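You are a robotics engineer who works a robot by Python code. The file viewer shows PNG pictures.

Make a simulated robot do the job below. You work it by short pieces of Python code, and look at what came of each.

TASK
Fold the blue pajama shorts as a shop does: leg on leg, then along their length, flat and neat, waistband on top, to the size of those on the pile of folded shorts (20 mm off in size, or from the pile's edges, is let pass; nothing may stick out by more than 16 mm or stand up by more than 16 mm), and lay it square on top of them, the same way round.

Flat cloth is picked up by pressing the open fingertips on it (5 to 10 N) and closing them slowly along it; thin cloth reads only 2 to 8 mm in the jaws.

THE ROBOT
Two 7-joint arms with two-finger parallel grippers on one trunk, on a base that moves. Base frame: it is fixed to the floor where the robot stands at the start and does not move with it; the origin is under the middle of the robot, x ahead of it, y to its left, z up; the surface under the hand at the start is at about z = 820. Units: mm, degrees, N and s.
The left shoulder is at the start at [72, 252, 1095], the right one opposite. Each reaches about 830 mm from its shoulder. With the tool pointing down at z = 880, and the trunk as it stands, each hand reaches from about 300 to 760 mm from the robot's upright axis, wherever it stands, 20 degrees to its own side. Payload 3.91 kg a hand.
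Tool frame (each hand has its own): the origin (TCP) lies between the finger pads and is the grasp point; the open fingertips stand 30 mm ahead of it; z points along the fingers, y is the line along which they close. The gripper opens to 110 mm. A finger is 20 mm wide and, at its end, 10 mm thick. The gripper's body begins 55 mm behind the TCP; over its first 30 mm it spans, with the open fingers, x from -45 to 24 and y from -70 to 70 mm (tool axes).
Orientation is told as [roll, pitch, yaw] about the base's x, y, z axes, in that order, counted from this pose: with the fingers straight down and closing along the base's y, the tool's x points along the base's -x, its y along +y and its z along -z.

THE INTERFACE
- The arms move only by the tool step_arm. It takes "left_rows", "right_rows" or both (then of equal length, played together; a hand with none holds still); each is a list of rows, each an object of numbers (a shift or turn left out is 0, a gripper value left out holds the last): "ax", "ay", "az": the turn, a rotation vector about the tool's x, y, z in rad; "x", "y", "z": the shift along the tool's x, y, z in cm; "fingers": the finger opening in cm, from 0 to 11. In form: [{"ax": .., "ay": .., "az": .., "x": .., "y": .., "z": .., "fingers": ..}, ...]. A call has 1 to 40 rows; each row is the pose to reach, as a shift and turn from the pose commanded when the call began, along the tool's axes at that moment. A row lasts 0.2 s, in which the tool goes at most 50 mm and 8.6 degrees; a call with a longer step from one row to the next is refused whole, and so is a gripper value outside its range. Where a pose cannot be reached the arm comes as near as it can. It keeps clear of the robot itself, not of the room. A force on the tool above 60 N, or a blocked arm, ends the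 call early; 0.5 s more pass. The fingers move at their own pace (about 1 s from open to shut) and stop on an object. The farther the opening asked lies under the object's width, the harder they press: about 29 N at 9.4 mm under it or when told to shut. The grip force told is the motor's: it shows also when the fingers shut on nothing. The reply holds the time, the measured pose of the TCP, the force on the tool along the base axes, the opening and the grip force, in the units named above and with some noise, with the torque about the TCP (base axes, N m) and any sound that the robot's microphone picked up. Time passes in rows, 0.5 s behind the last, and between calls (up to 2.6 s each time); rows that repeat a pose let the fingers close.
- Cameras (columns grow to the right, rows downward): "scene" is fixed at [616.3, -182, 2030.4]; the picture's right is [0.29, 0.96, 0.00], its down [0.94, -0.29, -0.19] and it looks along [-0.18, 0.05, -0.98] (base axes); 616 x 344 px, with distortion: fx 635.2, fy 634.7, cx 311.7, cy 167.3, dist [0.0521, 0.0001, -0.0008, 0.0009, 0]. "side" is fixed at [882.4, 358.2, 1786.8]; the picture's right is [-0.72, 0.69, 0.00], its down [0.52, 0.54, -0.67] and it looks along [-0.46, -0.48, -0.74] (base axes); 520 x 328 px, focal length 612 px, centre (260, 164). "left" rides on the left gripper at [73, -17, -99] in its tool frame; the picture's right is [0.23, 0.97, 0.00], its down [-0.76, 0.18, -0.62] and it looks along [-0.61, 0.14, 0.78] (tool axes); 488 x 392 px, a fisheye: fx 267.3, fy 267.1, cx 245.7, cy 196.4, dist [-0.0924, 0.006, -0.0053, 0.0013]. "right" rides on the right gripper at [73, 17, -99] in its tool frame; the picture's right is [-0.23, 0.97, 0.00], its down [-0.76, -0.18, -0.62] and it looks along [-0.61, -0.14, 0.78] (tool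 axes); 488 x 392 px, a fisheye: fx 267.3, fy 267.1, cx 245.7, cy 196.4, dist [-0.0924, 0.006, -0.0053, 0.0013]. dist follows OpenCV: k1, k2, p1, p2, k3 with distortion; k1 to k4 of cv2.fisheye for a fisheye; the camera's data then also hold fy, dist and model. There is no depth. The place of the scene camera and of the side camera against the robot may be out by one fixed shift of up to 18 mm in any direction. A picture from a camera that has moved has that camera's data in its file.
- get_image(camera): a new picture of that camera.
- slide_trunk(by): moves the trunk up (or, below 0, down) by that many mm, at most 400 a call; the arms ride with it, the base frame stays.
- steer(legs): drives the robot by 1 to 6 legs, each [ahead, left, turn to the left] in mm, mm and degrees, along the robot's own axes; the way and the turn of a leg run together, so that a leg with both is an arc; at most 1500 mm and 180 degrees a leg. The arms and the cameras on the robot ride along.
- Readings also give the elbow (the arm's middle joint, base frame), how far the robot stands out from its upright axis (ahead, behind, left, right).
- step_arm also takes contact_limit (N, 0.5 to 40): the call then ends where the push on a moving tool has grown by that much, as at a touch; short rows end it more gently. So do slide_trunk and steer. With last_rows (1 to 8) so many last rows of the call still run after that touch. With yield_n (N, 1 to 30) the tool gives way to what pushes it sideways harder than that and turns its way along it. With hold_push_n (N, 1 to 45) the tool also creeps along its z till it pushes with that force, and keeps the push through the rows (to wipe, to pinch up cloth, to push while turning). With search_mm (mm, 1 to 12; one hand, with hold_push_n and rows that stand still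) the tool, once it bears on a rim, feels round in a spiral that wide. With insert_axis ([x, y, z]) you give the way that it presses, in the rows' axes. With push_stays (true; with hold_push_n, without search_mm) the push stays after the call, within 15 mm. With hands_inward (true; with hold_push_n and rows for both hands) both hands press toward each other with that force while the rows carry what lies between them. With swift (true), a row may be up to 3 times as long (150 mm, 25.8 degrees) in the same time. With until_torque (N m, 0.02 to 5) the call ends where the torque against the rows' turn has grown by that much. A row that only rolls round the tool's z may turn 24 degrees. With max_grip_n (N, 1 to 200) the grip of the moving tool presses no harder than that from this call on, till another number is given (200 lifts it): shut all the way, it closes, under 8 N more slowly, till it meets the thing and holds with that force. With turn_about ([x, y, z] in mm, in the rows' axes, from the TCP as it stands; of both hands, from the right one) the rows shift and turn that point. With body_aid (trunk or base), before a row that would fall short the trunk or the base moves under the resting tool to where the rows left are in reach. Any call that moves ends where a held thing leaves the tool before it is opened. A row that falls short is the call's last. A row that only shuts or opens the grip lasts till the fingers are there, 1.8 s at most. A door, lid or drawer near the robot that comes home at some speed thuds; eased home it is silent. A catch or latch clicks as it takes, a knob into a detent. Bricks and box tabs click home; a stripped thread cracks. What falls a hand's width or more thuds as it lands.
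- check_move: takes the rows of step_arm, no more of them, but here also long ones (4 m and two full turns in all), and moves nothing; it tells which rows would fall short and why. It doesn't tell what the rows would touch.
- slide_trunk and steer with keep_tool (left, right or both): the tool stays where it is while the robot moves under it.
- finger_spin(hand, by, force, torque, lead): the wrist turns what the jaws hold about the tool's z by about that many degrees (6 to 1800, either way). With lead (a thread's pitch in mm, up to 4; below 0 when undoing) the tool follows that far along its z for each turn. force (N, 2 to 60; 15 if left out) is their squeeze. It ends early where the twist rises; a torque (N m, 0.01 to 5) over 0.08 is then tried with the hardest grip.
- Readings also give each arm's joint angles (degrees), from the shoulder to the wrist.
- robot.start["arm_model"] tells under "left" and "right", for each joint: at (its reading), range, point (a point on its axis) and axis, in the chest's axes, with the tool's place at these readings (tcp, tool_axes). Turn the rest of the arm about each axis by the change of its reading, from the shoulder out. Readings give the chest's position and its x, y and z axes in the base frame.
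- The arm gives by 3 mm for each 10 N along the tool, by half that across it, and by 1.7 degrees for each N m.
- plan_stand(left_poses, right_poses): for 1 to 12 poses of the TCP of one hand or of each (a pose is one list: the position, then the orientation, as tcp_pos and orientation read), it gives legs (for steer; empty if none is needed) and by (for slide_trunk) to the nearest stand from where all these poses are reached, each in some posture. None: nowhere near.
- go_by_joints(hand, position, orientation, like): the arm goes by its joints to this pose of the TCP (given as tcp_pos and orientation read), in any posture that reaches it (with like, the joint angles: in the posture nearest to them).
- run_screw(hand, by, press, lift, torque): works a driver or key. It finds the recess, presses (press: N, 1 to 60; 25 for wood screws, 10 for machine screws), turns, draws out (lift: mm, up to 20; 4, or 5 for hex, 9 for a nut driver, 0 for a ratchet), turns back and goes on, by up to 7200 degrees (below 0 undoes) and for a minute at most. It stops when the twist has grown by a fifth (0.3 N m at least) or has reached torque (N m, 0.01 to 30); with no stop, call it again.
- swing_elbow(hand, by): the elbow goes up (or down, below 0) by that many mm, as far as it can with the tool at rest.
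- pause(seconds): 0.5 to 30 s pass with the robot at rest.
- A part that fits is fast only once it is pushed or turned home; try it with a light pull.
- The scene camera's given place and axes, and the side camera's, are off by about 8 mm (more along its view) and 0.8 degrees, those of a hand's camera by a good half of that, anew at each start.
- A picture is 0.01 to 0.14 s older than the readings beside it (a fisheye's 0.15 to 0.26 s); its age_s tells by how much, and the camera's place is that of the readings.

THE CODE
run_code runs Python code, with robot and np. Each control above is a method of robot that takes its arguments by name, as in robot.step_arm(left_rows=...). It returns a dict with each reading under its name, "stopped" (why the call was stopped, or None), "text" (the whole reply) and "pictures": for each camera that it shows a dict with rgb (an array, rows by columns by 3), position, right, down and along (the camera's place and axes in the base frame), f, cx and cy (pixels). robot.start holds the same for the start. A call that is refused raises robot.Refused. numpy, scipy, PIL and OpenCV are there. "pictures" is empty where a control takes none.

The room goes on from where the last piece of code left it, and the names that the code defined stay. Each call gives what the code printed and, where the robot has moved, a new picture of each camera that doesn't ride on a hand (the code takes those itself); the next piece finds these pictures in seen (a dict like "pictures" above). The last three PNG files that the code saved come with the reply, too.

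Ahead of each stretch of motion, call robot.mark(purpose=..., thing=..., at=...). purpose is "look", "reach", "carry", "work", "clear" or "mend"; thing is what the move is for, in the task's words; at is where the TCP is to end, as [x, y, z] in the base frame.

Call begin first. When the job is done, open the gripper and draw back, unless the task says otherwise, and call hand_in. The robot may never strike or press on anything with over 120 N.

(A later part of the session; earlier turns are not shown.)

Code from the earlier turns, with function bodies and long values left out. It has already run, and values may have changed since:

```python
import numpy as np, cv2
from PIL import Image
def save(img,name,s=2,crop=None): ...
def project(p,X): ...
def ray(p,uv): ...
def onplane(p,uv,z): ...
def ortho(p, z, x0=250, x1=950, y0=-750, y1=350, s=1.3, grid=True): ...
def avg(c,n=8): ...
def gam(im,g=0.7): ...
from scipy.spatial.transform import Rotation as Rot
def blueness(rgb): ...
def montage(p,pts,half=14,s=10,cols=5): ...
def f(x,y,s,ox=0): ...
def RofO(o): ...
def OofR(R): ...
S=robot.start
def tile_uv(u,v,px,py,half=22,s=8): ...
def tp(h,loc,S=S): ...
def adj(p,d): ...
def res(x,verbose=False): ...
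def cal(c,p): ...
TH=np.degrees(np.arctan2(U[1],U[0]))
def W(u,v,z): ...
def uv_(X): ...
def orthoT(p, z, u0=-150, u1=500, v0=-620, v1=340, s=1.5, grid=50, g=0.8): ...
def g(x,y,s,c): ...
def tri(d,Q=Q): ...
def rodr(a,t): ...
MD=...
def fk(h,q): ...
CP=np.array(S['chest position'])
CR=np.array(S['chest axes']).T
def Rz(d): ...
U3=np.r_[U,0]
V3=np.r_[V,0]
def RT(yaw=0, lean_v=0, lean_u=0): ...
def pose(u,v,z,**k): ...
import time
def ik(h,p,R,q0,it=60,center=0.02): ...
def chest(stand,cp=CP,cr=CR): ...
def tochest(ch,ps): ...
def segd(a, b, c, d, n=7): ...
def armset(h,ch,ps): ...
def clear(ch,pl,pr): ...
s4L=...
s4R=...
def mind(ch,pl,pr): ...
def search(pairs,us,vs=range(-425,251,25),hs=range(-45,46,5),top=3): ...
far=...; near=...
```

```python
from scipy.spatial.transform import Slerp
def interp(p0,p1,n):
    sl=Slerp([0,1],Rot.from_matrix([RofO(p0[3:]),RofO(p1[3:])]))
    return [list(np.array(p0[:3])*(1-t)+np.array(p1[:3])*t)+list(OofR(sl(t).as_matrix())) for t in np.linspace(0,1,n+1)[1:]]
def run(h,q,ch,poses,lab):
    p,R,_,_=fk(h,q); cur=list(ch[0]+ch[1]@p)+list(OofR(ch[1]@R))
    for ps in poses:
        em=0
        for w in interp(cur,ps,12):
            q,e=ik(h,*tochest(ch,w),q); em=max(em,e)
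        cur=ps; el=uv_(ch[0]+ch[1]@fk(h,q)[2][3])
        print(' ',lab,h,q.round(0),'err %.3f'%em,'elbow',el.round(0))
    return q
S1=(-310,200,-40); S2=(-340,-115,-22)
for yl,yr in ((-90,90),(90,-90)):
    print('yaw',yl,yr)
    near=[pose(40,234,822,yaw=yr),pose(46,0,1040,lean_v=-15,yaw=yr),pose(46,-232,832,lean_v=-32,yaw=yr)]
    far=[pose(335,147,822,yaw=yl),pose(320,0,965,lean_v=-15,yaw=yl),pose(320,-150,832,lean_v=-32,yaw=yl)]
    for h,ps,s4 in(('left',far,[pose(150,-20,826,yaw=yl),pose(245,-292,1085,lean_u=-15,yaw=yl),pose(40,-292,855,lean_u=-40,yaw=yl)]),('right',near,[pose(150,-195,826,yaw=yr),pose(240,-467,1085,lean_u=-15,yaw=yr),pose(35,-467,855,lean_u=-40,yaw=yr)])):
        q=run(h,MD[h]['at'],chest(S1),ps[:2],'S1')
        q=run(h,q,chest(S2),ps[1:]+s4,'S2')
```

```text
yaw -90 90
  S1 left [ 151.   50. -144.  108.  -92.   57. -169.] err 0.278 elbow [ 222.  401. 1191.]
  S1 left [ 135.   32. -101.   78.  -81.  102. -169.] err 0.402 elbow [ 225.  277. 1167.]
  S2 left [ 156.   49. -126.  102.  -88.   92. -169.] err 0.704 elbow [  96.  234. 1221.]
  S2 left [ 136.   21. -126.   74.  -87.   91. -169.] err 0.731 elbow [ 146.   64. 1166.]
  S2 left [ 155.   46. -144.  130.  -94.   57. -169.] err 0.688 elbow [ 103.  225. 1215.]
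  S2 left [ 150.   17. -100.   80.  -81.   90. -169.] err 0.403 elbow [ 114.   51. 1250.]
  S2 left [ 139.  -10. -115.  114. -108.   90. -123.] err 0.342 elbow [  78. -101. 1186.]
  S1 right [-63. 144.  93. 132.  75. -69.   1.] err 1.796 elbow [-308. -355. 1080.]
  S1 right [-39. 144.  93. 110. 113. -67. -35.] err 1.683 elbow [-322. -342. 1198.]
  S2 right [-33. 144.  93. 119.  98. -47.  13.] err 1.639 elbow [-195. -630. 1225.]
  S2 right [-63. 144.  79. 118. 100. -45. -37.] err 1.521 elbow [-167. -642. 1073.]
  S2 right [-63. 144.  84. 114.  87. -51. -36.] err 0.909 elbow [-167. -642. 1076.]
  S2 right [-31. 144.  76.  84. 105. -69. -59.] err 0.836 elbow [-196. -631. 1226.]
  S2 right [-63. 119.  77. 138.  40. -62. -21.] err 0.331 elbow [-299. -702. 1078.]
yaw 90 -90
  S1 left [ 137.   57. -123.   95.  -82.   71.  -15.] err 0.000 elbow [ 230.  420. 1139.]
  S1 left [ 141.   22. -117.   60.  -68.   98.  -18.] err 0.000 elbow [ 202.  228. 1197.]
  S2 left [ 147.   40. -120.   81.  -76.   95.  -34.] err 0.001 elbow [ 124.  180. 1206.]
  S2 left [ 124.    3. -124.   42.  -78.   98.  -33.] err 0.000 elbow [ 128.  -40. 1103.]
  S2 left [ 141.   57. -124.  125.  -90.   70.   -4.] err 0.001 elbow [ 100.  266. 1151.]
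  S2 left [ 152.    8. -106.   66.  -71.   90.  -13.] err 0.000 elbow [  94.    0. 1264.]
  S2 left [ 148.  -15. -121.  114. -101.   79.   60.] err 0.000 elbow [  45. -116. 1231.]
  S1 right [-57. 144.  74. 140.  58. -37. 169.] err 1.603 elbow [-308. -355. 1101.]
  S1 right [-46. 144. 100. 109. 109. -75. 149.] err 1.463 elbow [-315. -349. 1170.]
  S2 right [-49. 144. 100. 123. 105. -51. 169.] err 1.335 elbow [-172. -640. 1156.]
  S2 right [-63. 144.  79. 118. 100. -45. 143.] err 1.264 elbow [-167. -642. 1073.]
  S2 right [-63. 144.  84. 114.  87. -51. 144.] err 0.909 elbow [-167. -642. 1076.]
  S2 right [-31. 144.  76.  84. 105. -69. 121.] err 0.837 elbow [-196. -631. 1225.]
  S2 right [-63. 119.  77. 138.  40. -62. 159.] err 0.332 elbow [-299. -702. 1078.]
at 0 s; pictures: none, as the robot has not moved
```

```python
rng=np.random.default_rng(0)
def swivel(h,ch,q):
    p,R,pts,_=fk(h,q); sh,el,w=[ch[0]+ch[1]@pts[i] for i in(1,3,5)]
    n=(w-sh)/np.linalg.norm(w-sh); up=np.array([0,0,1.])-n[2]*n; up/=np.linalg.norm(up); out=np.cross(up,n)*(1 if h=='left' else -1)
    return np.degrees(np.arctan2((el-sh)@out,(el-sh)@up))
def sols(h,ch,ps,n=60):
    m=MD[h]; out=[]
    for i in range(n):
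        q,e=ik(h,*tochest(ch,ps),rng.uniform(m['rg'][:,0],m['rg'][:,1]),it=70)
        if e<3e-3: out.append((swivel(h,ch,q),q))
    out.sort(key=lambda a:a[0]); keep=[]
    for s,q in out:
        if not any(abs(q-k[1]).max()<28 for k in keep): keep.append((s,q))
    return keep
ch0=(CP,CR)
print('start swivel',swivel('left',ch0,MD['left']['at']),swivel('right',ch0,MD['right']['at']))
for h,st,ps in(('left',S1,pose(335,147,822,yaw=-90)),('right',S1,pose(40,234,822,yaw=90)),('left',S2,pose(320,-150,832,lean_v=-32,yaw=-90)),('right',S2,pose(46,-232,832,lean_v=-32,yaw=90)),('left',S2,pose(150,-20,826,yaw=-90)),('right',S2,pose(35,-467,855,lean_u=-40,yaw=90))):
    print(h,st,np.round(uv_(np.array(ps[:3]))))
    for s,q in sols(h,chest(st),ps): print('   sw %.0f'%s,q.round(0))
```

```text
start swivel 75.27127776317657 72.55896744805393
left (-310, 200, -40) [335. 147. 852.]
   sw -50 [144. -20. 133.  95.  67.  56.  70.]
   sw -49 [ 144.  -19.  134.   95. -114.  -55. -110.]
   sw 35 [-21. 144.  16.  95. -52.  46. 152.]
   sw 35 [-21. 144.  16.  95. 128. -46. -28.]
   sw 55 [ 150.   49. -144.   95.  -71.   60.  162.]
   sw 56 [ 150.   50. -143.   95.  108.  -60.  -18.]
   sw 64 [-37. 126.  48.  95. -78.  66. 164.]
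   sw 85 [-62. 120.  84.  96.  88. -82. -15.]
   sw 88 [114.  60. -91.  95.  86. -84. -15.]
   sw 104 [  93.   57.  -61.   95. -104.   97.  163.]
   sw 120 [  78.   50.  -38.   95.   65. -108.  -21.]
   sw 125 [  75.   47.  -32.   95. -119.  112.  157.]
right (-310, 200, -40) [ 40. 234. 852.]
left (-340, -115, -22) [ 320. -166.  857.]
   sw 35 [ 130.   -2. -144.   42.  -59.   91.  144.]
   sw 43 [ 128.   -0. -137.   42.  114.  -93.  -35.]
   sw 72 [ 120.    5. -110.   42.  -93.  104.  147.]
   sw 74 [ 119.    6. -108.   42.   85. -104.  -33.]
right (-340, -115, -22) [  46. -248.  857.]
   sw 62 [ 135.   19. -121.  109.  122.  -35.  -46.]
   sw 97 [107.  26. -88. 109. -85.  63. 146.]
   sw 131 [ 80.  18. -56. 109.  77. -91. -36.]
   sw 134 [  78.   17.  -54.  109. -105.   93.  143.]
left (-340, -115, -22) [150. -20. 856.]
   sw 40 [-15. 144.  21. 125. 106. -42.  -8.]
   sw 57 [ 156.   48. -144.  125.   96.  -57.   -5.]
   sw 84 [ 122.   61. -101.  125.   85.  -81.   -4.]
   sw 101 [ 93.  60. -67. 125.  78. -97.  -7.]
   sw 118 [  72.   51.  -41.  125. -110.  112.  169.]
right (-340, -115, -22) [  16. -467.  878.]
   sw -172 [  41.   -7.    1.  138.    8. -112. -108.]
   sw 43 [-19. 144.  24. 138.  23. -40.  23.]
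   sw 43 [ -19.  144.   24.  138. -157.   40. -157.]
   sw 73 [ -44.  123.   56.  138. -142.   55.  169.]
   sw 73 [ 136.   57. -124.  138. -142.   55.  169.]
   sw 75 [-47. 122.  59. 138.  38. -56. -13.]
   sw 77 [ 130.   59. -117.  138.   39.  -57.  -15.]
   sw 92 [ 102.   62.  -86.  138. -139.   67.  152.]
   sw 114 [ 68.  53. -47. 138.  39. -80. -44.]
   sw 167 [  43.   11.   -8.  138. -159.  107.   92.]
at 0 s; pictures: none, as the robot has not moved
```

```python
Z={}
for h in MD:
    p,R,pts,axs=fk(h,np.zeros(7)); Z[h]=dict(R=R,pts=pts,axs=axs,p=p)
    print(h,axs.round(2).tolist(),pts[[1,3,5]].round(0).tolist())
    q4=np.arange(2,144.1,.5); w=np.array([fk(h,[0,0,0,a,0,0,0])[2][5]-pts[1] for a in q4]); Z[h]['q4']=q4; Z[h]['d']=np.linalg.norm(w,axis=1)
    print(Z[h]['d'][[0,10,20,30,40,60,-1]])
def dec(Rm,a,b,c):
    # Rm = rot(a,q1) rot(b,q2) rot(c,q3), b perpendicular to a and c; returns both branches (2,N,3) in degrees
    lam=np.arctan2(np.cross(a,c)@b,a@c)   # c = rot(b,lam) a
    M=Rm@rodr(b,lam); B=np.array([a,b,np.cross(a,b)]).T; M=B.T@M@B  # XYX
    t2=np.arccos(np.clip(M[:,0,0],-1,1)); t1=np.arctan2(M[:,1,0],-M[:,2,0]); t3=np.arctan2(M[:,0,1],M[:,0,2])
    o=np.degrees(np.array([np.stack([t1,t2-lam,t3],-1),np.stack([t1+np.pi,-t2-lam,t3+np.pi],-1)]))
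    return (o+180)%360-180
PH=np.arange(-20,141,8.)
def aik(h,ch,ps,PH=PH):
    z=Z[h]; rg=MD[h]['rg']; p,R=tochest(ch,ps); sh=z['pts'][1]; w=p-190*R[:,2]; d=np.linalg.norm(w-sh)
    i0=z['d'].argmax()
    if d>z['d'][i0] or d<z['d'][-1]: return None
    q4=np.interp(d,z['d'][i0:][::-1],z['q4'][i0:][::-1]); R4=rodr(z['axs'][3],np.radians(q4))
    e0=z['pts'][3]-sh; w0=e0+R4@(z['pts'][5]-z['pts'][3]); n0=w0/np.linalg.norm(w0); r0=e0-(e0@n0)*n0; r0/=np.linalg.norm(r0)
    n=(w-sh)/d; zu=ch[1].T@[0,0,1.]; up=zu-(zu@n)*n; up/=np.linalg.norm(up); out=np.cross(up,n)*(1 if h=='left' else -1)
    ph=np.radians(PH); r=np.cos(ph)[:,None]*up+np.sin(ph)[:,None]*out
    Rs=np.stack([np.tile(n,(len(ph),1)),r,np.cross(n,r)],-1)@np.array([n0,r0,np.cross(n0,r0)])
    qs=dec(Rs,*z['axs'][:3]); Rw=R4.T@Rs.transpose(0,2,1)@R@z['R'].T; qw=dec(Rw,*z['axs'][4:])
    Qs=np.array([np.c_[qs[i],np.full(len(ph),q4),qw[j]] for i in(0,1) for j in(0,1)])
    mg=np.minimum(Qs-rg[:,0],rg[:,1]-Qs)
    return dict(q=Qs,mg=mg,el=ch[0]+(sh+Rs@e0)@ch[1].T,sh=ch[0]+ch[1]@sh,w=ch[0]+ch[1]@w,t=ch[0]+ch[1]@(p-70*R[:,2]),d=d)
a=aik('left',chest(S1),pose(335,147,822,yaw=-90)); print(a['q'][:,12].round(0),PH[12])
for b in range(4): print(fk('left',a['q'][b,12])[0].round(1),tochest(chest(S1),pose(335,147,822,yaw=-90))[0].round(1))
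a=aik('right',chest(S2),pose(46,-232,832,lean_v=-32,yaw=90)); print(a['q'][:,14].round(0),PH[14])
```

```text
left [[0.0, -1.0, 0.0], [1.0, 0.0, 0.0], [-0.0, -0.0, 1.0], [0.0, -1.0, -0.0], [-0.0, -0.0, 1.0], [0.0, -1.0, -0.0], [-0.0, -0.0, 1.0]] [[20.0, 252.0, 0.0], [50.0, 252.0, -333.0], [20.0, 252.0, -640.0]]
[640.96244398 642.48362097 642.7837108  641.86213955 639.72066974
 631.79674359 255.99099798]
right [[0.0, -1.0, 0.0], [-1.0, 0.0, -0.0], [0.0, -0.0, -1.0], [0.0, -1.0, 0.0], [0.0, -0.0, -1.0], [0.0, -1.0, 0.0], [0.0, -0.0, -1.0]] [[20.0, -252.0, 0.0], [50.0, -252.0, -333.0], [20.0, -252.0, -640.0]]
[641.0361168  642.55347494 642.84963119 641.92401914 639.77840912
 631.84593697 255.9446948 ]
[[ -50.  121.   67.   95.  -86.   75.  165.]
 [ -50.  121.   67.   95.   94.  -75.  -15.]
 [ 130.   59. -113.   95.  -86.   75.  165.]
 [ 130.   59. -113.   95.   94.  -75.  -15.]] 76.0
[536.5 374.   19.3] [536.6 374.   19.2]
[536.5 374.   19.2] [536.6 374.   19.2]
[536.6 374.   19.2] [536.6 374.   19.2]
[536.6 374.   19.1] [536.6 374.   19.2]
[[-69. 154.  87. 109. -82.  59. 146.]
 [-69. 154.  87. 109.  98. -59. -34.]
 [111.  26. -93. 109. -82.  59. 146.]
 [111.  26. -93. 109.  98. -59. -34.]] 92.0
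at 0 s; pictures: none, as the robot has not moved
```

```python
PH2=np.arange(24,113,8.)
def score(ch,pl,pr,detail=False):
    a=aik('left',ch,pl,PH2)
    if a is None: return -999
    b=aik('right',ch,pr,PH2)
    if b is None: return -999
    def jm(a):
        mg=a['mg'][...,:6].copy(); mg[...,3]=np.minimum(mg[...,3],a['q'][...,3]-22); return mg.min(-1).max(0)
    def caps(a):
        N=len(PH2); T=lambda x:np.tile(x,(N,1)); return [(T(a['sh']),a['el'],58),(a['el'],T(a['w']),55),(T(a['w']),T(a['t']),58)]
    L,Rr=caps(a),caps(b); m=1e9
    for p,q,r in L:
        for c,d,r2 in Rr: m=np.minimum(m,segd(p[:,None],q[:,None],c[None],d[None],5)-r-r2)
    t0=ch[0]; t1=ch[0]+ch[1]@[0,0,-280.]
    for p,q,r in L[1:]: m=np.minimum(m,(segd(p,q,t0[None],t1[None],5)-r-135)[:,None])
    for p,q,r in Rr[1:]: m=np.minimum(m,(segd(p,q,t0[None],t1[None],5)-r-135)[None])
    s=np.minimum(np.minimum(m,4*jm(a)[:,None]),4*jm(b)[None])
    if detail:
        i,j=np.unravel_index(s.argmax(),s.shape); return round(s.max()),round(m[i,j]),PH2[i],round(jm(a)[i]),PH2[j],round(jm(b)[j])
    return s.max()
def search(pairs,us,vs=range(-425,351,25),hs=range(-50,51,5),top=3):
    for u in us:
        out=[]
        for v in vs:
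            for hd in hs:
                ch=chest((u,v,hd)); rr=[]
                for a,b in pairs:
                    rr.append(round(score(ch,a,b)))
                    if rr[-1]<-30: break
                if rr[-1]>=-30: out.append((min(rr),v,hd,rr))
        out.sort(reverse=True); print('  ',u,out[:top])
ln=lf=-30
near=[pose(40,234,822),pose(46,110,960,lean_v=ln*.15),pose(46,0,1040,lean_v=ln*.4),pose(46,-120,960,lean_v=ln*.8),pose(46,-232,832,lean_v=ln)]
far=[pose(335,147,822),pose(320,70,915,lean_v=lf*.15),pose(320,0,965,lean_v=lf*.4),pose(320,-78,915,lean_v=lf*.8),pose(320,-150,832,lean_v=lf)]
t=time.time()
print('Lnear first'); search(list(zip(near[:3],far[:3])),(-330,-300))
print('Lnear second'); search(list(zip(near[2:],far[2:]))[::-1],(-330,-300))
print('Rnear first'); search(list(zip(far[:3],near[:3])),(-330,-300))
print('Rnear second'); search(list(zip(far[2:],near[2:])),(-330,-300))
print('step4'); search(list(zip(s4L,s4R)),(-420,-390,-360,-330)); print(time.time()-t)
```

```text
Lnear first
   -330 [(39, -75, 30, [56, 114, 39]), (36, -150, 40, [36, 109, 39]), (32, 0, 20, [57, 114, 32])]
   -300 [(64, -100, 30, [72, 112, 64]), (59, -125, 35, [86, 115, 59]), (58, 0, 15, [61, 109, 58])]
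Lnear second
   -330 [(-12, -300, 30, [-11, 69, -12]), (-16, -325, 35, [-16, 64, 23]), (-20, -350, 40, [-20, 55, 43])]
   -300 [(10, -325, 30, [10, 74, 12]), (6, -350, 35, [6, 76, 33]), (3, -375, 40, [3, 78, 48])]
Rnear first
   -330 [(-4, 300, -45, [-4, 69, 4]), (-4, 200, -30, [-4, 86, 24]), (-8, 225, -35, [-8, 78, 47])]
   -300 [(19, 225, -30, [19, 110, 40]), (19, 200, -25, [22, 114, 19]), (16, 350, -50, [16, 82, 20])]
Rnear second
   -330 [(35, -50, -25, [38, 79, 35]), (33, 50, -40, [34, 74, 33]), (33, -25, -30, [33, 80, 58])]
   -300 [(59, 0, -30, [59, 80, 63]), (55, -25, -25, [63, 79, 55]), (54, 25, -35, [54, 80, 63])]
step4
   -420 [(14, -225, -5, [59, 31, 27, 59, 14]), (3, -200, -10, [43, 3, 59, 59, 31]), (2, -275, 0, [58, 25, 34, 59, 2])]
   -390 [(34, -125, -15, [59, 58, 59, 59, 34]), (30, -150, -15, [59, 41, 59, 59, 30]), (29, -100, -20, [59, 37, 29, 59, 58])]
   -360 [(43, -75, -20, [59, 52, 59, 59, 43]), (36, -75, -25, [59, 43, 36, 59, 59]), (36, -100, -20, [59, 59, 59, 59, 36])]
   -330 [(45, -50, -25, [59, 59, 59, 59, 45]), (39, -25, -25, [59, 52, 59, 59, 39]), (39, -75, -25, [59, 59, 59, 59, 39])]
24.526787996292114
at 0 s; pictures: none, as the robot has not moved
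```

```python
near=[pose(40,234,822,yaw=90),pose(46,110,960,lean_v=ln*.15,yaw=90),pose(46,0,1040,lean_v=ln*.3,yaw=90),pose(46,-120,960,lean_v=ln*.8,yaw=90),pose(46,-232,832,lean_v=ln,yaw=90)]
far=[pose(335,147,822,yaw=90),pose(320,70,915,lean_v=lf*.15,yaw=90),pose(320,0,965,lean_v=lf*.3,yaw=90),pose(320,-78,915,lean_v=lf*.8,yaw=90),pose(320,-150,832,lean_v=lf,yaw=90)]
search(list(zip(far[:3],near[:3])),(-310,-290,-270,-250),vs=range(120,351,15),hs=range(-45,-9,3),top=4)
for st in((-290,225,-28),(-270,225,-24)):
    for a,b in zip(far[:3],near[:3]): print(st,score(chest(st),a,b,True))
    a=aik('right',chest(st),near[0],PH2); print(np.c_[PH2,a['q'][np.argmax(a['mg'][...,:3].min(-1),0)//2*2+1,range(len(PH2))]].round(0))
    a=aik('left',chest(st),far[0],PH2); print(np.c_[PH2,a['q'][2]].round(0))
```

```text
-310 [(22, 270, -36, [22, 106, 22]), (20, 285, -39, [20, 100, 33]), (19, 210, -27, [19, 112, 31]), (17, 300, -42, [17, 94, 42])]
   -290 [(35, 300, -39, [35, 117, 39]), (33, 210, -24, [34, 107, 33]), (32, 315, -42, [32, 110, 46]), (32, 225, -27, [32, 112, 44])]
   -270 [(47, 330, -42, [48, 116, 47]), (45, 345, -45, [45, 113, 52]), (45, 240, -27, [45, 99, 53]), (44, 255, -30, [44, 105, 61])]
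   -250 [(56, 285, -33, [56, 102, 69]), (56, 270, -30, [56, 94, 64]), (56, 255, -27, [56, 87, 58]), (55, 300, -36, [55, 110, 74])]
(-290, 225, -28) (29, 79, np.float64(48.0), 9, np.float64(104.0), 7)
(-290, 225, -28) (112, 112, np.float64(64.0), 31, np.float64(72.0), 28)
(-290, 225, -28) (60, 108, np.float64(48.0), 15, np.float64(72.0), 19)
[[  24.  163.  -33. -123.   97.  140.  -39.  -26.]
 [  32.  158.  -30. -121.   97.  130.  -44.  -19.]
 [  40.  152.  -27. -118.   97.  122.  -49.  -14.]
 [  48.  146.  -24. -115.   97.  114.  -54.  -10.]
 [  56.  140.  -22. -112.   97.  108.  -60.   -8.]
 [  64.  135.  -20. -108.   97.  102.  -66.   -6.]
 [  72.  129.  -19. -104.   97.   97.  -72.   -5.]
 [  80.  123.  -17. -101.   97.   91.  -78.   -4.]
 [  88.  117.  -16.  -97.   97.   86.  -84.   -4.]
 [  96.  111.  -16.  -93.   97.   81.  -91.   -5.]
 [ 104.  105.  -16.  -89.   97.   76.  -97.   -6.]
 [ 112.   99.  -16.  -85.   97.   71. -103.   -8.]]
[[  24.  151.   12. -159.   83.  -34.   46.  -36.]
 [  32.  149.   17. -153.   83.  -44.   49.  -30.]
 [  40.  146.   21. -146.   83.  -53.   53.  -26.]
 [  48.  143.   25. -138.   83.  -61.   58.  -22.]
 [  56.  138.   29. -130.   83.  -68.   63.  -19.]
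 [  64.  134.   32. -121.   83.  -75.   68.  -17.]
 [  72.  128.   34. -112.   83.  -81.   73.  -16.]
 [  80.  122.   36. -103.   83.  -87.   79.  -15.]
 [  88.  116.   36.  -93.   83.  -93.   84.  -15.]
 [  96.  110.   36.  -83.   83.  -98.   90.  -16.]
 [ 104.  104.   35.  -73.   83. -104.   95.  -17.]
 [ 112.   98.   33.  -64.   83. -110.  100.  -19.]]
(-270, 225, -24) (46, 76, np.float64(56.0), 19, np.float64(104.0), 11)
(-270, 225, -24) (93, 93, np.float64(56.0), 25, np.float64(72.0), 27)
(-270, 225, -24) (44, 107, np.float64(48.0), 11, np.float64(72.0), 16)
[[  24.  165.  -30. -123.  104.  137.  -36.  -18.]
 [  32.  159.  -27. -121.  104.  127.  -41.  -11.]
 [  40.  153.  -24. -118.  104.  118.  -46.   -6.]
 [  48.  147.  -21. -115.  104.  111.  -52.   -2.]
 [  56.  141.  -18. -112.  104.  105.  -59.    0.]
 [  64.  135.  -16. -108.  104.  100.  -65.    2.]
 [  72.  129.  -15. -105.  104.   95.  -71.    3.]
 [  80.  123.  -13. -101.  104.   90.  -78.    3.]
 [  88.  117.  -12.  -97.  104.   86.  -84.    3.]
 [  96.  111.  -12.  -93.  104.   81.  -91.    2.]
 [ 104.  105.  -12.  -89.  104.   76.  -97.    1.]
 [ 112.   99.  -12.  -85.  104.   71. -104.   -1.]]
[[  24.  150.    8. -157.   82.  -34.   46.  -35.]
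 [  32.  148.   12. -150.   82.  -44.   49.  -29.]
 [  40.  145.   16. -143.   82.  -53.   54.  -24.]
 [  48.  142.   20. -136.   82.  -61.   58.  -21.]
 [  56.  138.   24. -128.   82.  -68.   63.  -18.]
 [  64.  133.   26. -120.   82.  -74.   68.  -16.]
 [  72.  128.   29. -111.   82.  -81.   74.  -15.]
 [  80.  122.   30. -102.   82.  -87.   79.  -14.]
 [  88.  116.   31.  -93.   82.  -93.   84.  -14.]
 [  96.  110.   31.  -84.   82.  -98.   90.  -15.]
 [ 104.  105.   30.  -75.   82. -104.   95.  -16.]
 [ 112.   99.   28.  -66.   82. -110.  100.  -17.]]
at 0 s; pictures: none, as the robot has not moved
```

```python
ST=dict(S)
def upd(r):
    for k,v in r.items():
        if k not in('pictures','text'): ST[k]=v
    return r
def stand_now():
    x,y,hd=ST['robot x, y, heading']; a=uv_(np.array([x,y,0.])); return (a[0],a[1],hd-TH)
def leg_to(st):
    x,y,hd=ST['robot x, y, heading']; D=W(st[0],st[1],0)-[x,y,0]; th=TH+st[2]-hd
    l=Rz(-hd-th/2)@D/np.sinc(np.radians(th/2)/np.pi); return [float(l[0]),float(l[1]),float(th)]
def tip(h): return uv_(np.array(ST[h+'_tcp_pos'])+30*RofO(ST[h+'_orientation'])[:,2])
def rep(r=None):
    if r is not None: upd(r); print('stopped:',r.get('stopped'),'t',ST['t'])
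    print('stand',np.round(stand_now(),1),'chest',ST['chest position'])
    for h in('left','right'):
        F=np.array(ST[h+'_contact_force'])
        print(h,'tip',tip(h).round(1),'ori',ST[h+'_orientation'],'F(uvz)',np.round([F@U3,F@V3,F[2]],1),'gap',ST[h+'_finger_gap'],'grip',ST[h+'_grasp_force'],'q',ST[h+'_joint angles'])
S1=(-285,230,-27)
lg=leg_to(S1); print(lg)
robot.mark(purpose='reach',thing='blue pajama shorts (outer edge of the left leg)',at=[float(x) for x in W(40,234,852)])
r=robot.steer(legs=[lg]); print(r['text']); rep(r)
```

```text
[107.81456809180472, 332.67360780847173, -51.85968601292078]
t: 7.0
left_tcp_pos: [536.1, -10.5, 1149.5]
left_orientation: [0.1, 0.0, -39.0]
left_contact_force: [0.0, -0.2, 0.1]
left_ft_torque: [0.02, 0.01, 0.0]
left_finger_gap: 110.0
left_grasp_force: 0.0
left_joint angles: [154.6, 23.8, -90.0, 97.4, -56.6, 99.3, -103.1]
left_elbow: [644.1, 270.0, 1274.0]
right_tcp_pos: [224.6, -349.2, 1110.8]
right_orientation: [0.3, -0.5, -39.4]
right_contact_force: [0.1, -0.1, 0.1]
right_ft_torque: [0.02, 0.01, 0.0]
right_finger_gap: 110.0
right_grasp_force: 0.2
right_joint angles: [20.6, 121.1, 27.4, 111.4, 124.2, -91.6, 32.2]
right_elbow: [-78.0, -286.0, 1271.8]
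trunk travel left (down, up): [-359.0, 155.0]
robot x, y, heading: [158.3, 205.5, -39.6]
stands out: [470.0, 300.0, 420.0, 610.0]
chest position: [201.3, 170.1, 1104.8]
chest axes: [[0.6678, -0.5496, -0.5021], [0.6355, 0.7721, 0.0], [0.3877, -0.3191, 0.8648]]
stops so far: 1
stopped in leg 1: the robot was blocked (the scanner: something stands in the base's way); the commanded pose is now the measured one
stopped: stopped in leg 1: the robot was blocked (the scanner: something stands in the base's way); the commanded pose is now the measured one t 7.0
stand [-336.3  165.   -14.8] chest [201.3, 170.1, 1104.8]
left tip [  97.2  127.1 1119.5] ori [0.1, 0.0, -39.0] F(uvz) [ 0.1 -0.2  0.1] gap 110.0 grip 0.0 q [154.6, 23.8, -90.0, 97.4, -56.6, 99.3, -103.1]
right tip [ -43.5 -310.9 1080.8] ori [0.3, -0.5, -39.4] F(uvz) [ 0.1 -0.   0.1] gap 110.0 grip 0.2 q [20.6, 121.1, 27.4, 111.4, 124.2, -91.6, 32.2]
at 7 s; pictures: scene, side
```

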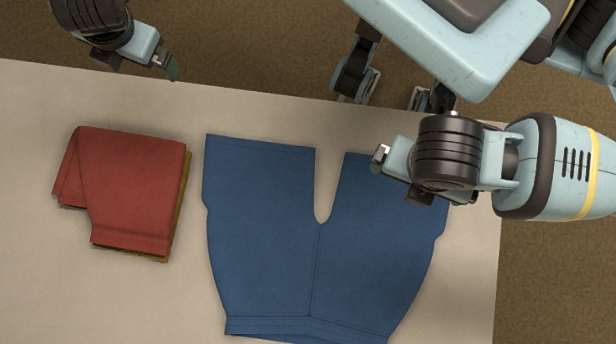

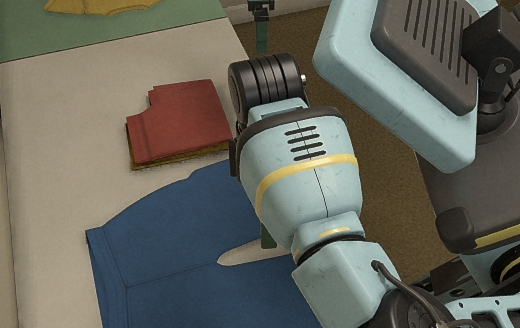

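```python
def ch_now(): return np.array(ST['chest position']),np.array(ST['chest axes']).T
def cur(h): return list(ST[h+'_tcp_pos'])+list(ST[h+'_orientation'])
def rows_from(base,poses,fing=None):
    p0=np.array(base[:3]); Rb=RofO(base[3:]); rows=[]
    for i,ps in enumerate(poses):
        d=Rb.T@(np.array(ps[:3])-p0)/10; a=Rot.from_matrix(Rb.T@RofO(ps[3:])).as_rotvec()
        row=dict(x=float(d[0]),y=float(d[1]),z=float(d[2]),ax=float(a[0]),ay=float(a[1]),az=float(a[2]))
        if fing is not None and fing[i] is not None: row['fingers']=float(fing[i])/10
        rows.append(row)
    return rows
for st in (stand_now(),(-340,200,-15),(-340,230,-15),(-340,230,-20),(-345,260,-25)):
    print(np.round(st),[score(chest(st),a,b,True) for a,b in zip(far[:3],near[:3])])
pre={'left':pose(335,147,900,yaw=90),'right':pose(40,234,900,yaw=90)}
fin={'left':far[0],'right':near[0]}
for h in('left','right'):
    ps=interp(cur(h),pre[h],16)+interp(pre[h],fin[h],3)
    print(h,robot.check_move(**{h+'_rows':rows_from(cur(h),ps)})['text'])
rr={h+'_rows':rows_from(cur(h),interp(cur(h),pre[h],16)+interp(pre[h],fin[h],3)) for h in pre}
print(robot.check_move(**rr)['text'])
A1={c:avg(c,6) for c in ['scene','side','left','right']}
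save(np.hstack([gam(A1['left']['rgb']),gam(A1['right']['rgb'])]),'a.png',1.8)
Image.fromarray(orthoT(cal('scene',A1['scene']),845,u0=-20,u1=300,v0=-560,v1=-200,s=3,grid=20)).save('b.png')
```

```text
[-336.  165.  -15.] [(37, 38, np.float64(48.0), 14, np.float64(96.0), 9), (60, 60, np.float64(88.0), 17, np.float64(56.0), 16), -999]
[-340  200  -15] [(40, 40, np.float64(64.0), 26, np.float64(64.0), 11), -999, -999]
[-340  230  -15] [(36, 36, np.float64(72.0), 16, np.float64(48.0), 10), -999, -999]
[-340  230  -20] [(57, 57, np.float64(72.0), 30, np.float64(96.0), 14), (-2, 32, np.float64(32.0), -1, np.float64(32.0), 0), -999]
[-345  260  -25] [(54, 67, np.float64(56.0), 21, np.float64(96.0), 14), (0, 40, np.float64(32.0), 0, np.float64(32.0), 1), -999]
left every row is in reach
right right hand would fall short: row 9, 10, 11, 12, 13, 14, 15, 16, 17, 18, 19 (row 9: joint 2 at its end (1 is at the shoulder); short by 25.0 mm and 4.0 degrees; another posture of the arm reaches the last pose; with body_aid the robot looks for a place from which the rows are in reach)
right hand would fall short: row 9, 10, 11, 12, 13, 14, 15, 16, 17, 18, 19 (row 9: joint 2 at its end (1 is at the shoulder); short by 25.0 mm and 4.0 degrees; another posture of the arm reaches the last pose; with body_aid the robot looks for a place from which the rows are in reach)
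at 7 s; pictures: scene, side, a.png, b.png
```

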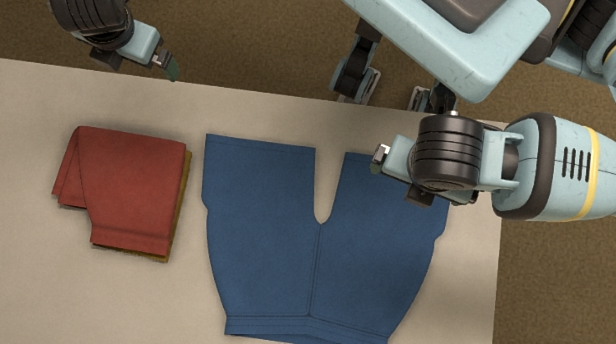

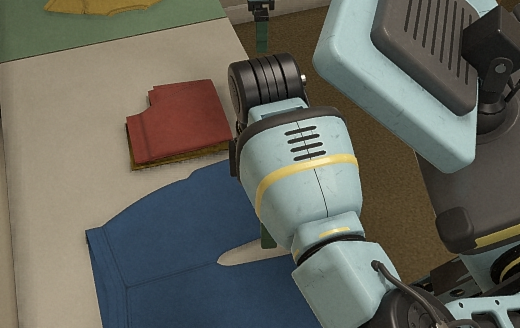

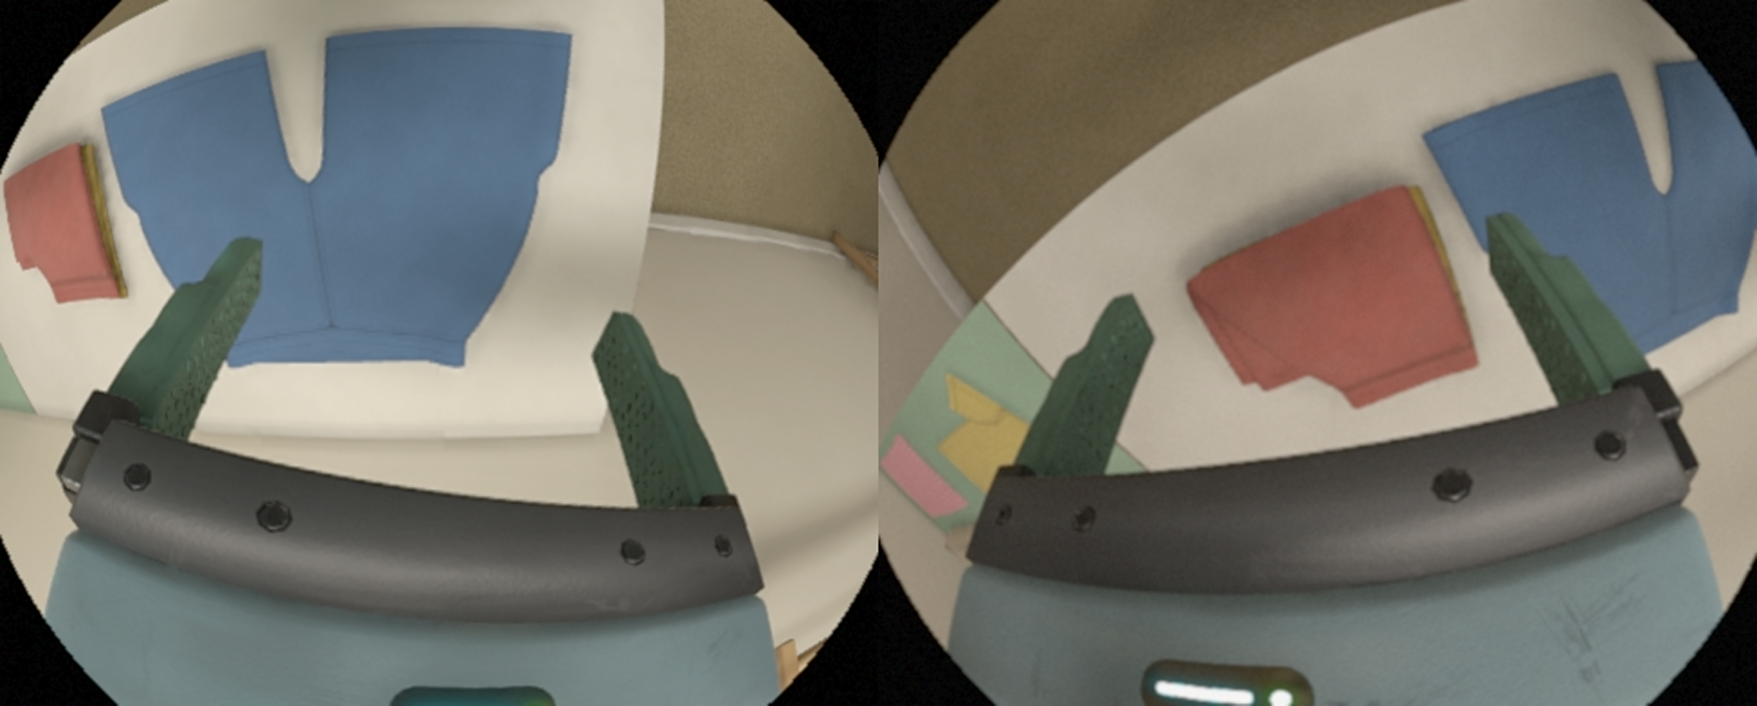

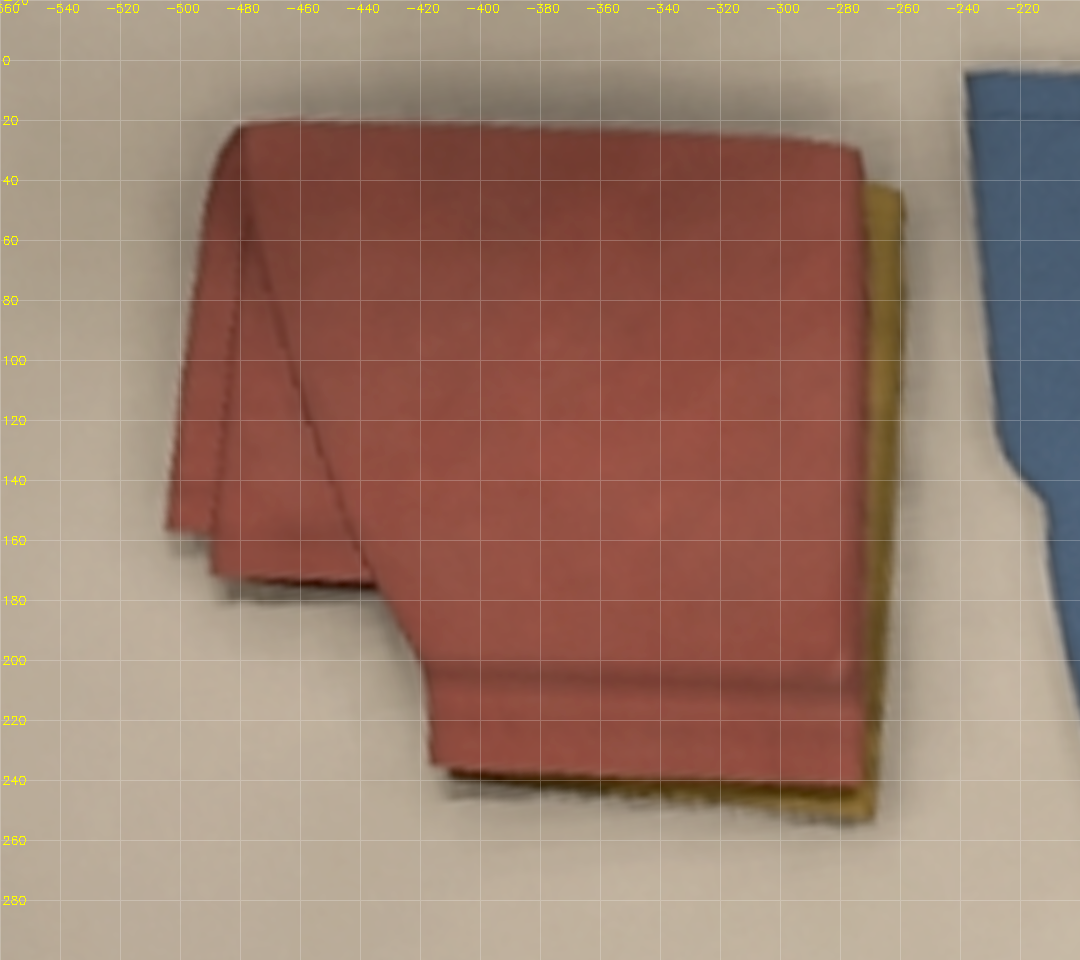

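```python
mid=pose(10,-50,960,yaw=70)
a=aik('right',ch_now(),mid,np.array([80.,90,100])); print(a['q'].round(0))
ok=[(a['mg'][b,1].min(),b) for b in range(4) if a['q'][b,1,1]<90 and a['q'][b,1,5]<0]; like=a['q'][max(ok)[1],1]; print(like)
robot.mark(purpose='reach',thing='blue pajama shorts (hem corner of the left leg)',at=[float(x) for x in W(30,234,852)])
r=robot.go_by_joints(hand='right',position=[float(x) for x in mid[:3]],orientation=[float(x) for x in mid[3:]],like=[float(x) for x in like]); rep(r)
print(uv_(np.array(ST['right_elbow'])))
```

```text
[[[ -40.  144.   85.  124.  -73.   87. -178.]
  [ -51.  144.   97.  124.  -77.   96. -176.]
  [ -61.  146.  108.  124.  -81.  105. -174.]]

 [[ -40.  144.   85.  124.  107.  -87.    2.]
  [ -51.  144.   97.  124.  103.  -96.    4.]
  [ -61.  146.  108.  124.   99. -105.    6.]]

 [[ 140.   36.  -95.  124.  -73.   87. -178.]
  [ 129.   36.  -83.  124.  -77.   96. -176.]
  [ 119.   34.  -72.  124.  -81.  105. -174.]]

 [[ 140.   36.  -95.  124.  107.  -87.    2.]
  [ 129.   36.  -83.  124.  103.  -96.    4.]
  [ 119.   34.  -72.  124.   99. -105.    6.]]]
[129.15168082  36.20088118 -83.39924764 124.16234438 102.76961608
 -95.68456049   4.31980629]
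stopped: None t 11.5
stand [-336.3  165.   -14.8] chest [201.4, 170.3, 1104.9]
left tip [  97.2  127.2 1119.1] ori [0.1, 0.0, -39.0] F(uvz) [ 0.3  0.1 -0.2] gap 110.0 grip 0.1 q [154.6, 23.8, -90.0, 97.5, -56.6, 99.3, -103.1]
right tip [  9.7 -49.8 959.7] ori [-0.2, -0.1, 45.3] F(uvz) [ 0.1 -0.   0. ] gap 110.0 grip 0.1 q [127.3, 36.1, -81.4, 124.4, 101.9, -97.2, 4.7]
[ -98.76071094 -335.95985424 1135.2       ]
at 12 s; pictures: scene, side
```

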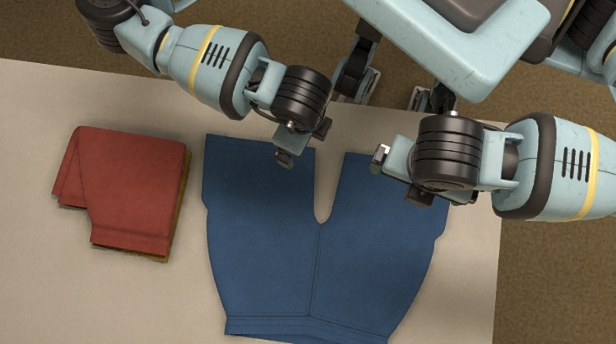

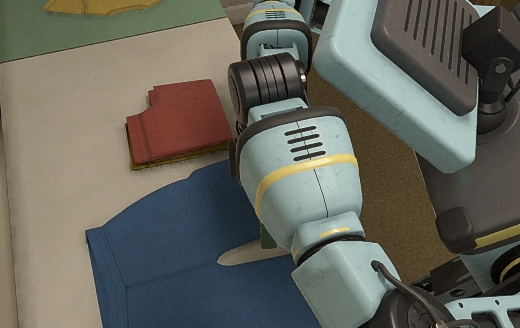

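```python
def shot(c,n=4): return cal(c,avg(c,n))
pl,pr=shot('left'),shot('right')
Image.fromarray(np.hstack([orthoT(pl,824,u0=-40,u1=420,v0=-60,v1=300,s=2,grid=20),orthoT(pr,824,u0=-40,u1=420,v0=-60,v1=300,s=2,grid=20)])).save('a.png')
def ease(n): 
    t=np.linspace(0,1,n+1)[1:]; return t*t*(3-2*t)*0.6+t*0.4
def path(p0,p1,ts,via=None):
    sl=Slerp([0,1],Rot.from_matrix([RofO(p0[3:]),RofO(p1[3:])])); out=[]
    a,b=np.array(p0[:3]),np.array(p1[:3]); c=(a+b)/2 if via is None else np.array(via)
    for t in ts: out.append(list((1-t)**2*a+2*t*(1-t)*c+t*t*b)+list(OofR(sl(min(1,max(0,t))).as_matrix())))
    return out
def steps(base,ps):
    al=[base]+ps
    return (round(max(np.linalg.norm(np.array(a[:3])-b[:3]) for a,b in zip(al,al[1:])),1),round(max(np.degrees(Rot.from_matrix(RofO(a[3:]).T@RofO(b[3:])).magnitude()) for a,b in zip(al,al[1:])),1))
N=20
hl=pose(337,146,850,yaw=90-14); hr=pose(28,234,850,yaw=90-4)
pL=path(cur('left'),hl,ease(N),via=W(320,146,1080)); pR=path(cur('right'),hr,np.r_[np.zeros(3),ease(N-3)],via=W(25,190,970))
print(steps(cur('left'),pL),steps(cur('right'),pR))
fg=list(np.linspace(110,40,N+1)[1:])
ext=lambda p:[list(np.array(p)-[0,0,d,0,0,0]) for d in (15,30)]
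print(robot.check_move(left_rows=rows_from(cur('left'),pL+ext(hl)),right_rows=rows_from(cur('right'),pR+ext(hr)))['text'])
print(RofO(hl[3:])[:,1]@U3,RofO(hl[3:])[:,1]@V3)
```

```text
(np.float64(23.8), np.float64(5.9)) (np.float64(26.5), np.float64(1.2))
every row is in reach
-0.9702957262759966 0.24192189559966756
at 12 s; pictures: scene, side, a.png
```

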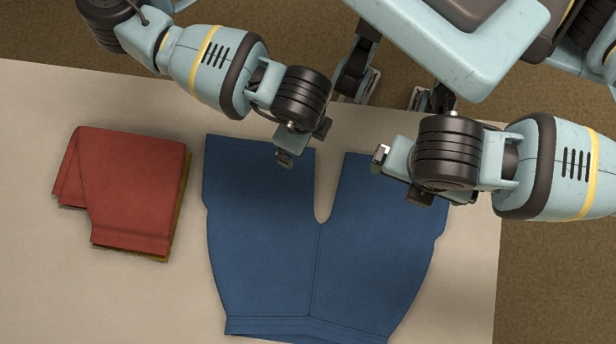

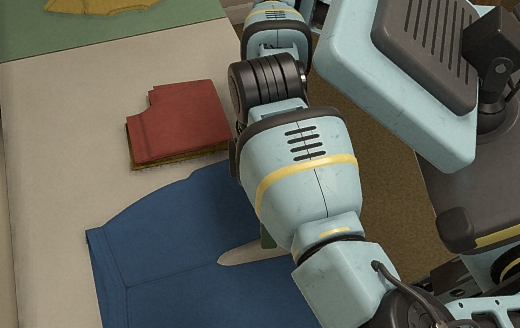

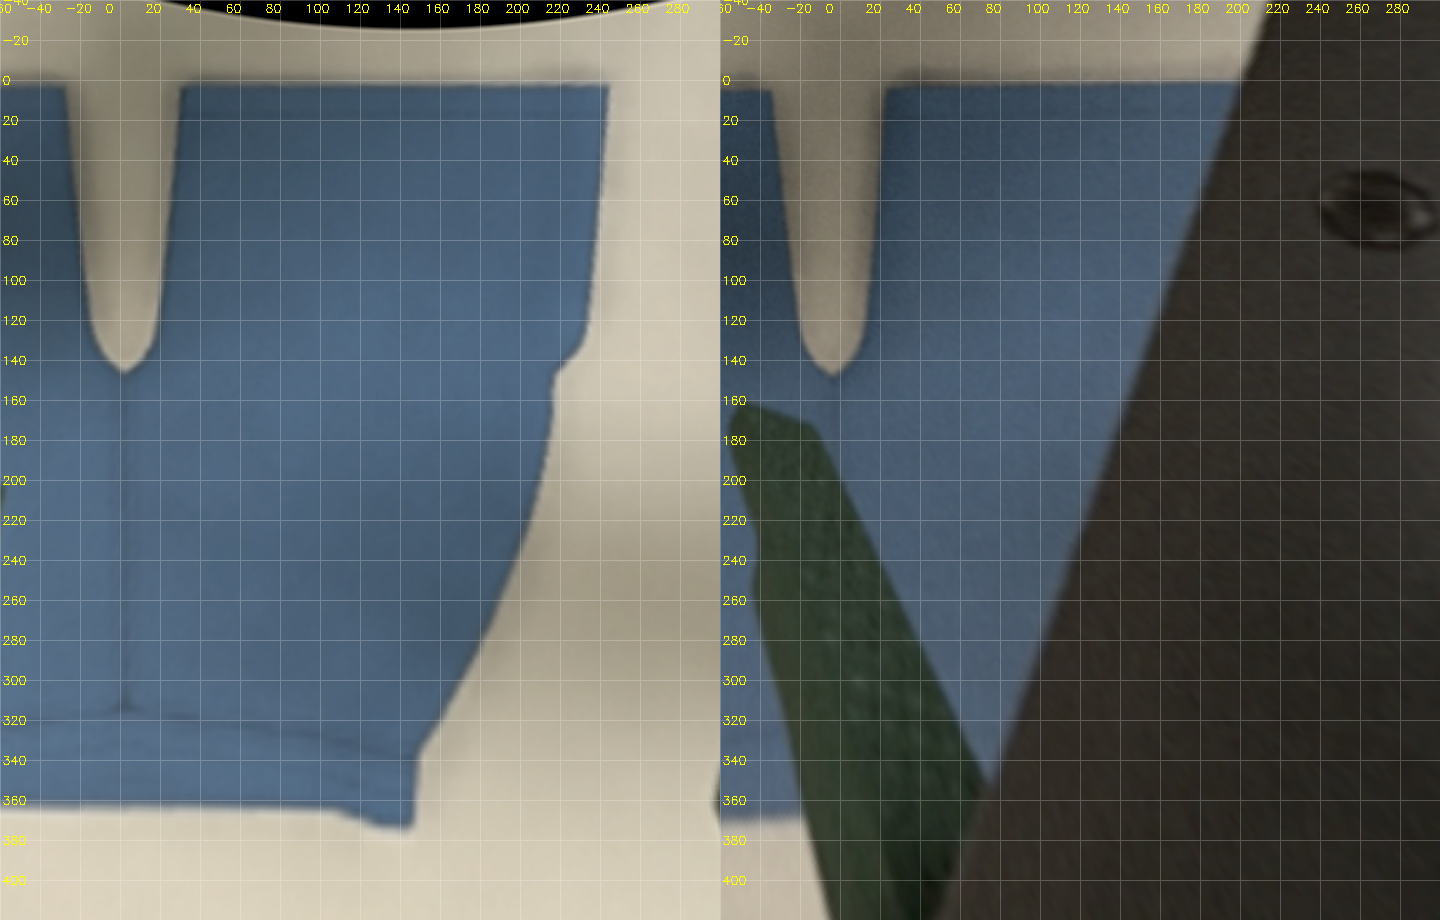

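```python
CMD={}
def play(L=None,Rr=None,fl=None,fr=None,base='cur',check=False,**kw):
    a={}
    for h,ps,fg in(('left',L,fl),('right',Rr,fr)):
        if ps is not None:
            b=CMD[h] if base=='cmd' else cur(h)
            a[h+'_rows']=rows_from(b,ps,fg)
    if check: print(robot.check_move(**a)['text']); return
    r=robot.step_arm(**a,**kw); rep(r)
    for h,ps in(('left',L),('right',Rr)):
        if ps is not None: CMD[h]=list(ps[-1]) if not r.get('stopped') else cur(h)
    ex=[l for l in r['text'].split('\n') if not any(l.startswith(k) for k in('t:','left_','right_','trunk','robot x','stands','chest'))]
    if ex: print(ex)
    return r
N=16
pL=path(cur('left'),hl,ease(N),via=W(320,146,1080)); pR=path(cur('right'),hr,np.r_[np.zeros(2),ease(N-2)],via=W(25,190,970))
fg=list(np.linspace(110,42,N+1)[1:])
print(steps(cur('left'),pL),steps(cur('right'),pR))
t=robot.check_move(left_rows=rows_from(cur('left'),pL+ext(hl)),right_rows=rows_from(cur('right'),pR+ext(hr)))['text']; print(t)
assert 'every row' in t
robot.mark(purpose='reach',thing='blue pajama shorts (waist and hem corners of the left leg)',at=[float(x) for x in W(28,234,852)])
r=play(pL,pR,fg,fg)
pl,pr=shot('left'),shot('right')
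save(np.hstack([gam(pl['rgb']),gam(pr['rgb'])]),'a.png',1.8)
Image.fromarray(np.hstack([orthoT(pl,825,u0=270,u1=410,v0=80,v1=220,s=5,grid=10),orthoT(pr,824,u0=-40,u1=100,v0=160,v1=300,s=5,grid=10)])).save('b.png')
```

```text
(np.float64(29.7), np.float64(7.3)) (np.float64(32.2), np.float64(1.5))
every row is in reach
stopped: None t 15.3
stand [-336.3  165.   -14.8] chest [201.5, 170.0, 1103.8]
left tip [337.1 146.4 850.2] ori [-0.1, 0.0, 51.1] F(uvz) [0.1 0.5 0.2] gap 42.4 grip 0.1 q [128.5, 15.5, -113.3, 56.8, -71.5, 77.1, -51.8]
right tip [ 28.1 233.7 849.7] ori [0.4, 0.2, 60.9] F(uvz) [0.  0.  0.2] gap 42.4 grip 0.1 q [118.9, -13.7, -93.1, 91.7, 89.1, -87.5, 5.1]
["left joints allow a turn about the tool's z of: [120.0, -230.0]", "right joints allow a turn about the tool's z of: [170.0, -170.0]", 'stops so far: 1']
at 15 s; pictures: scene, side, a.png, b.png
```

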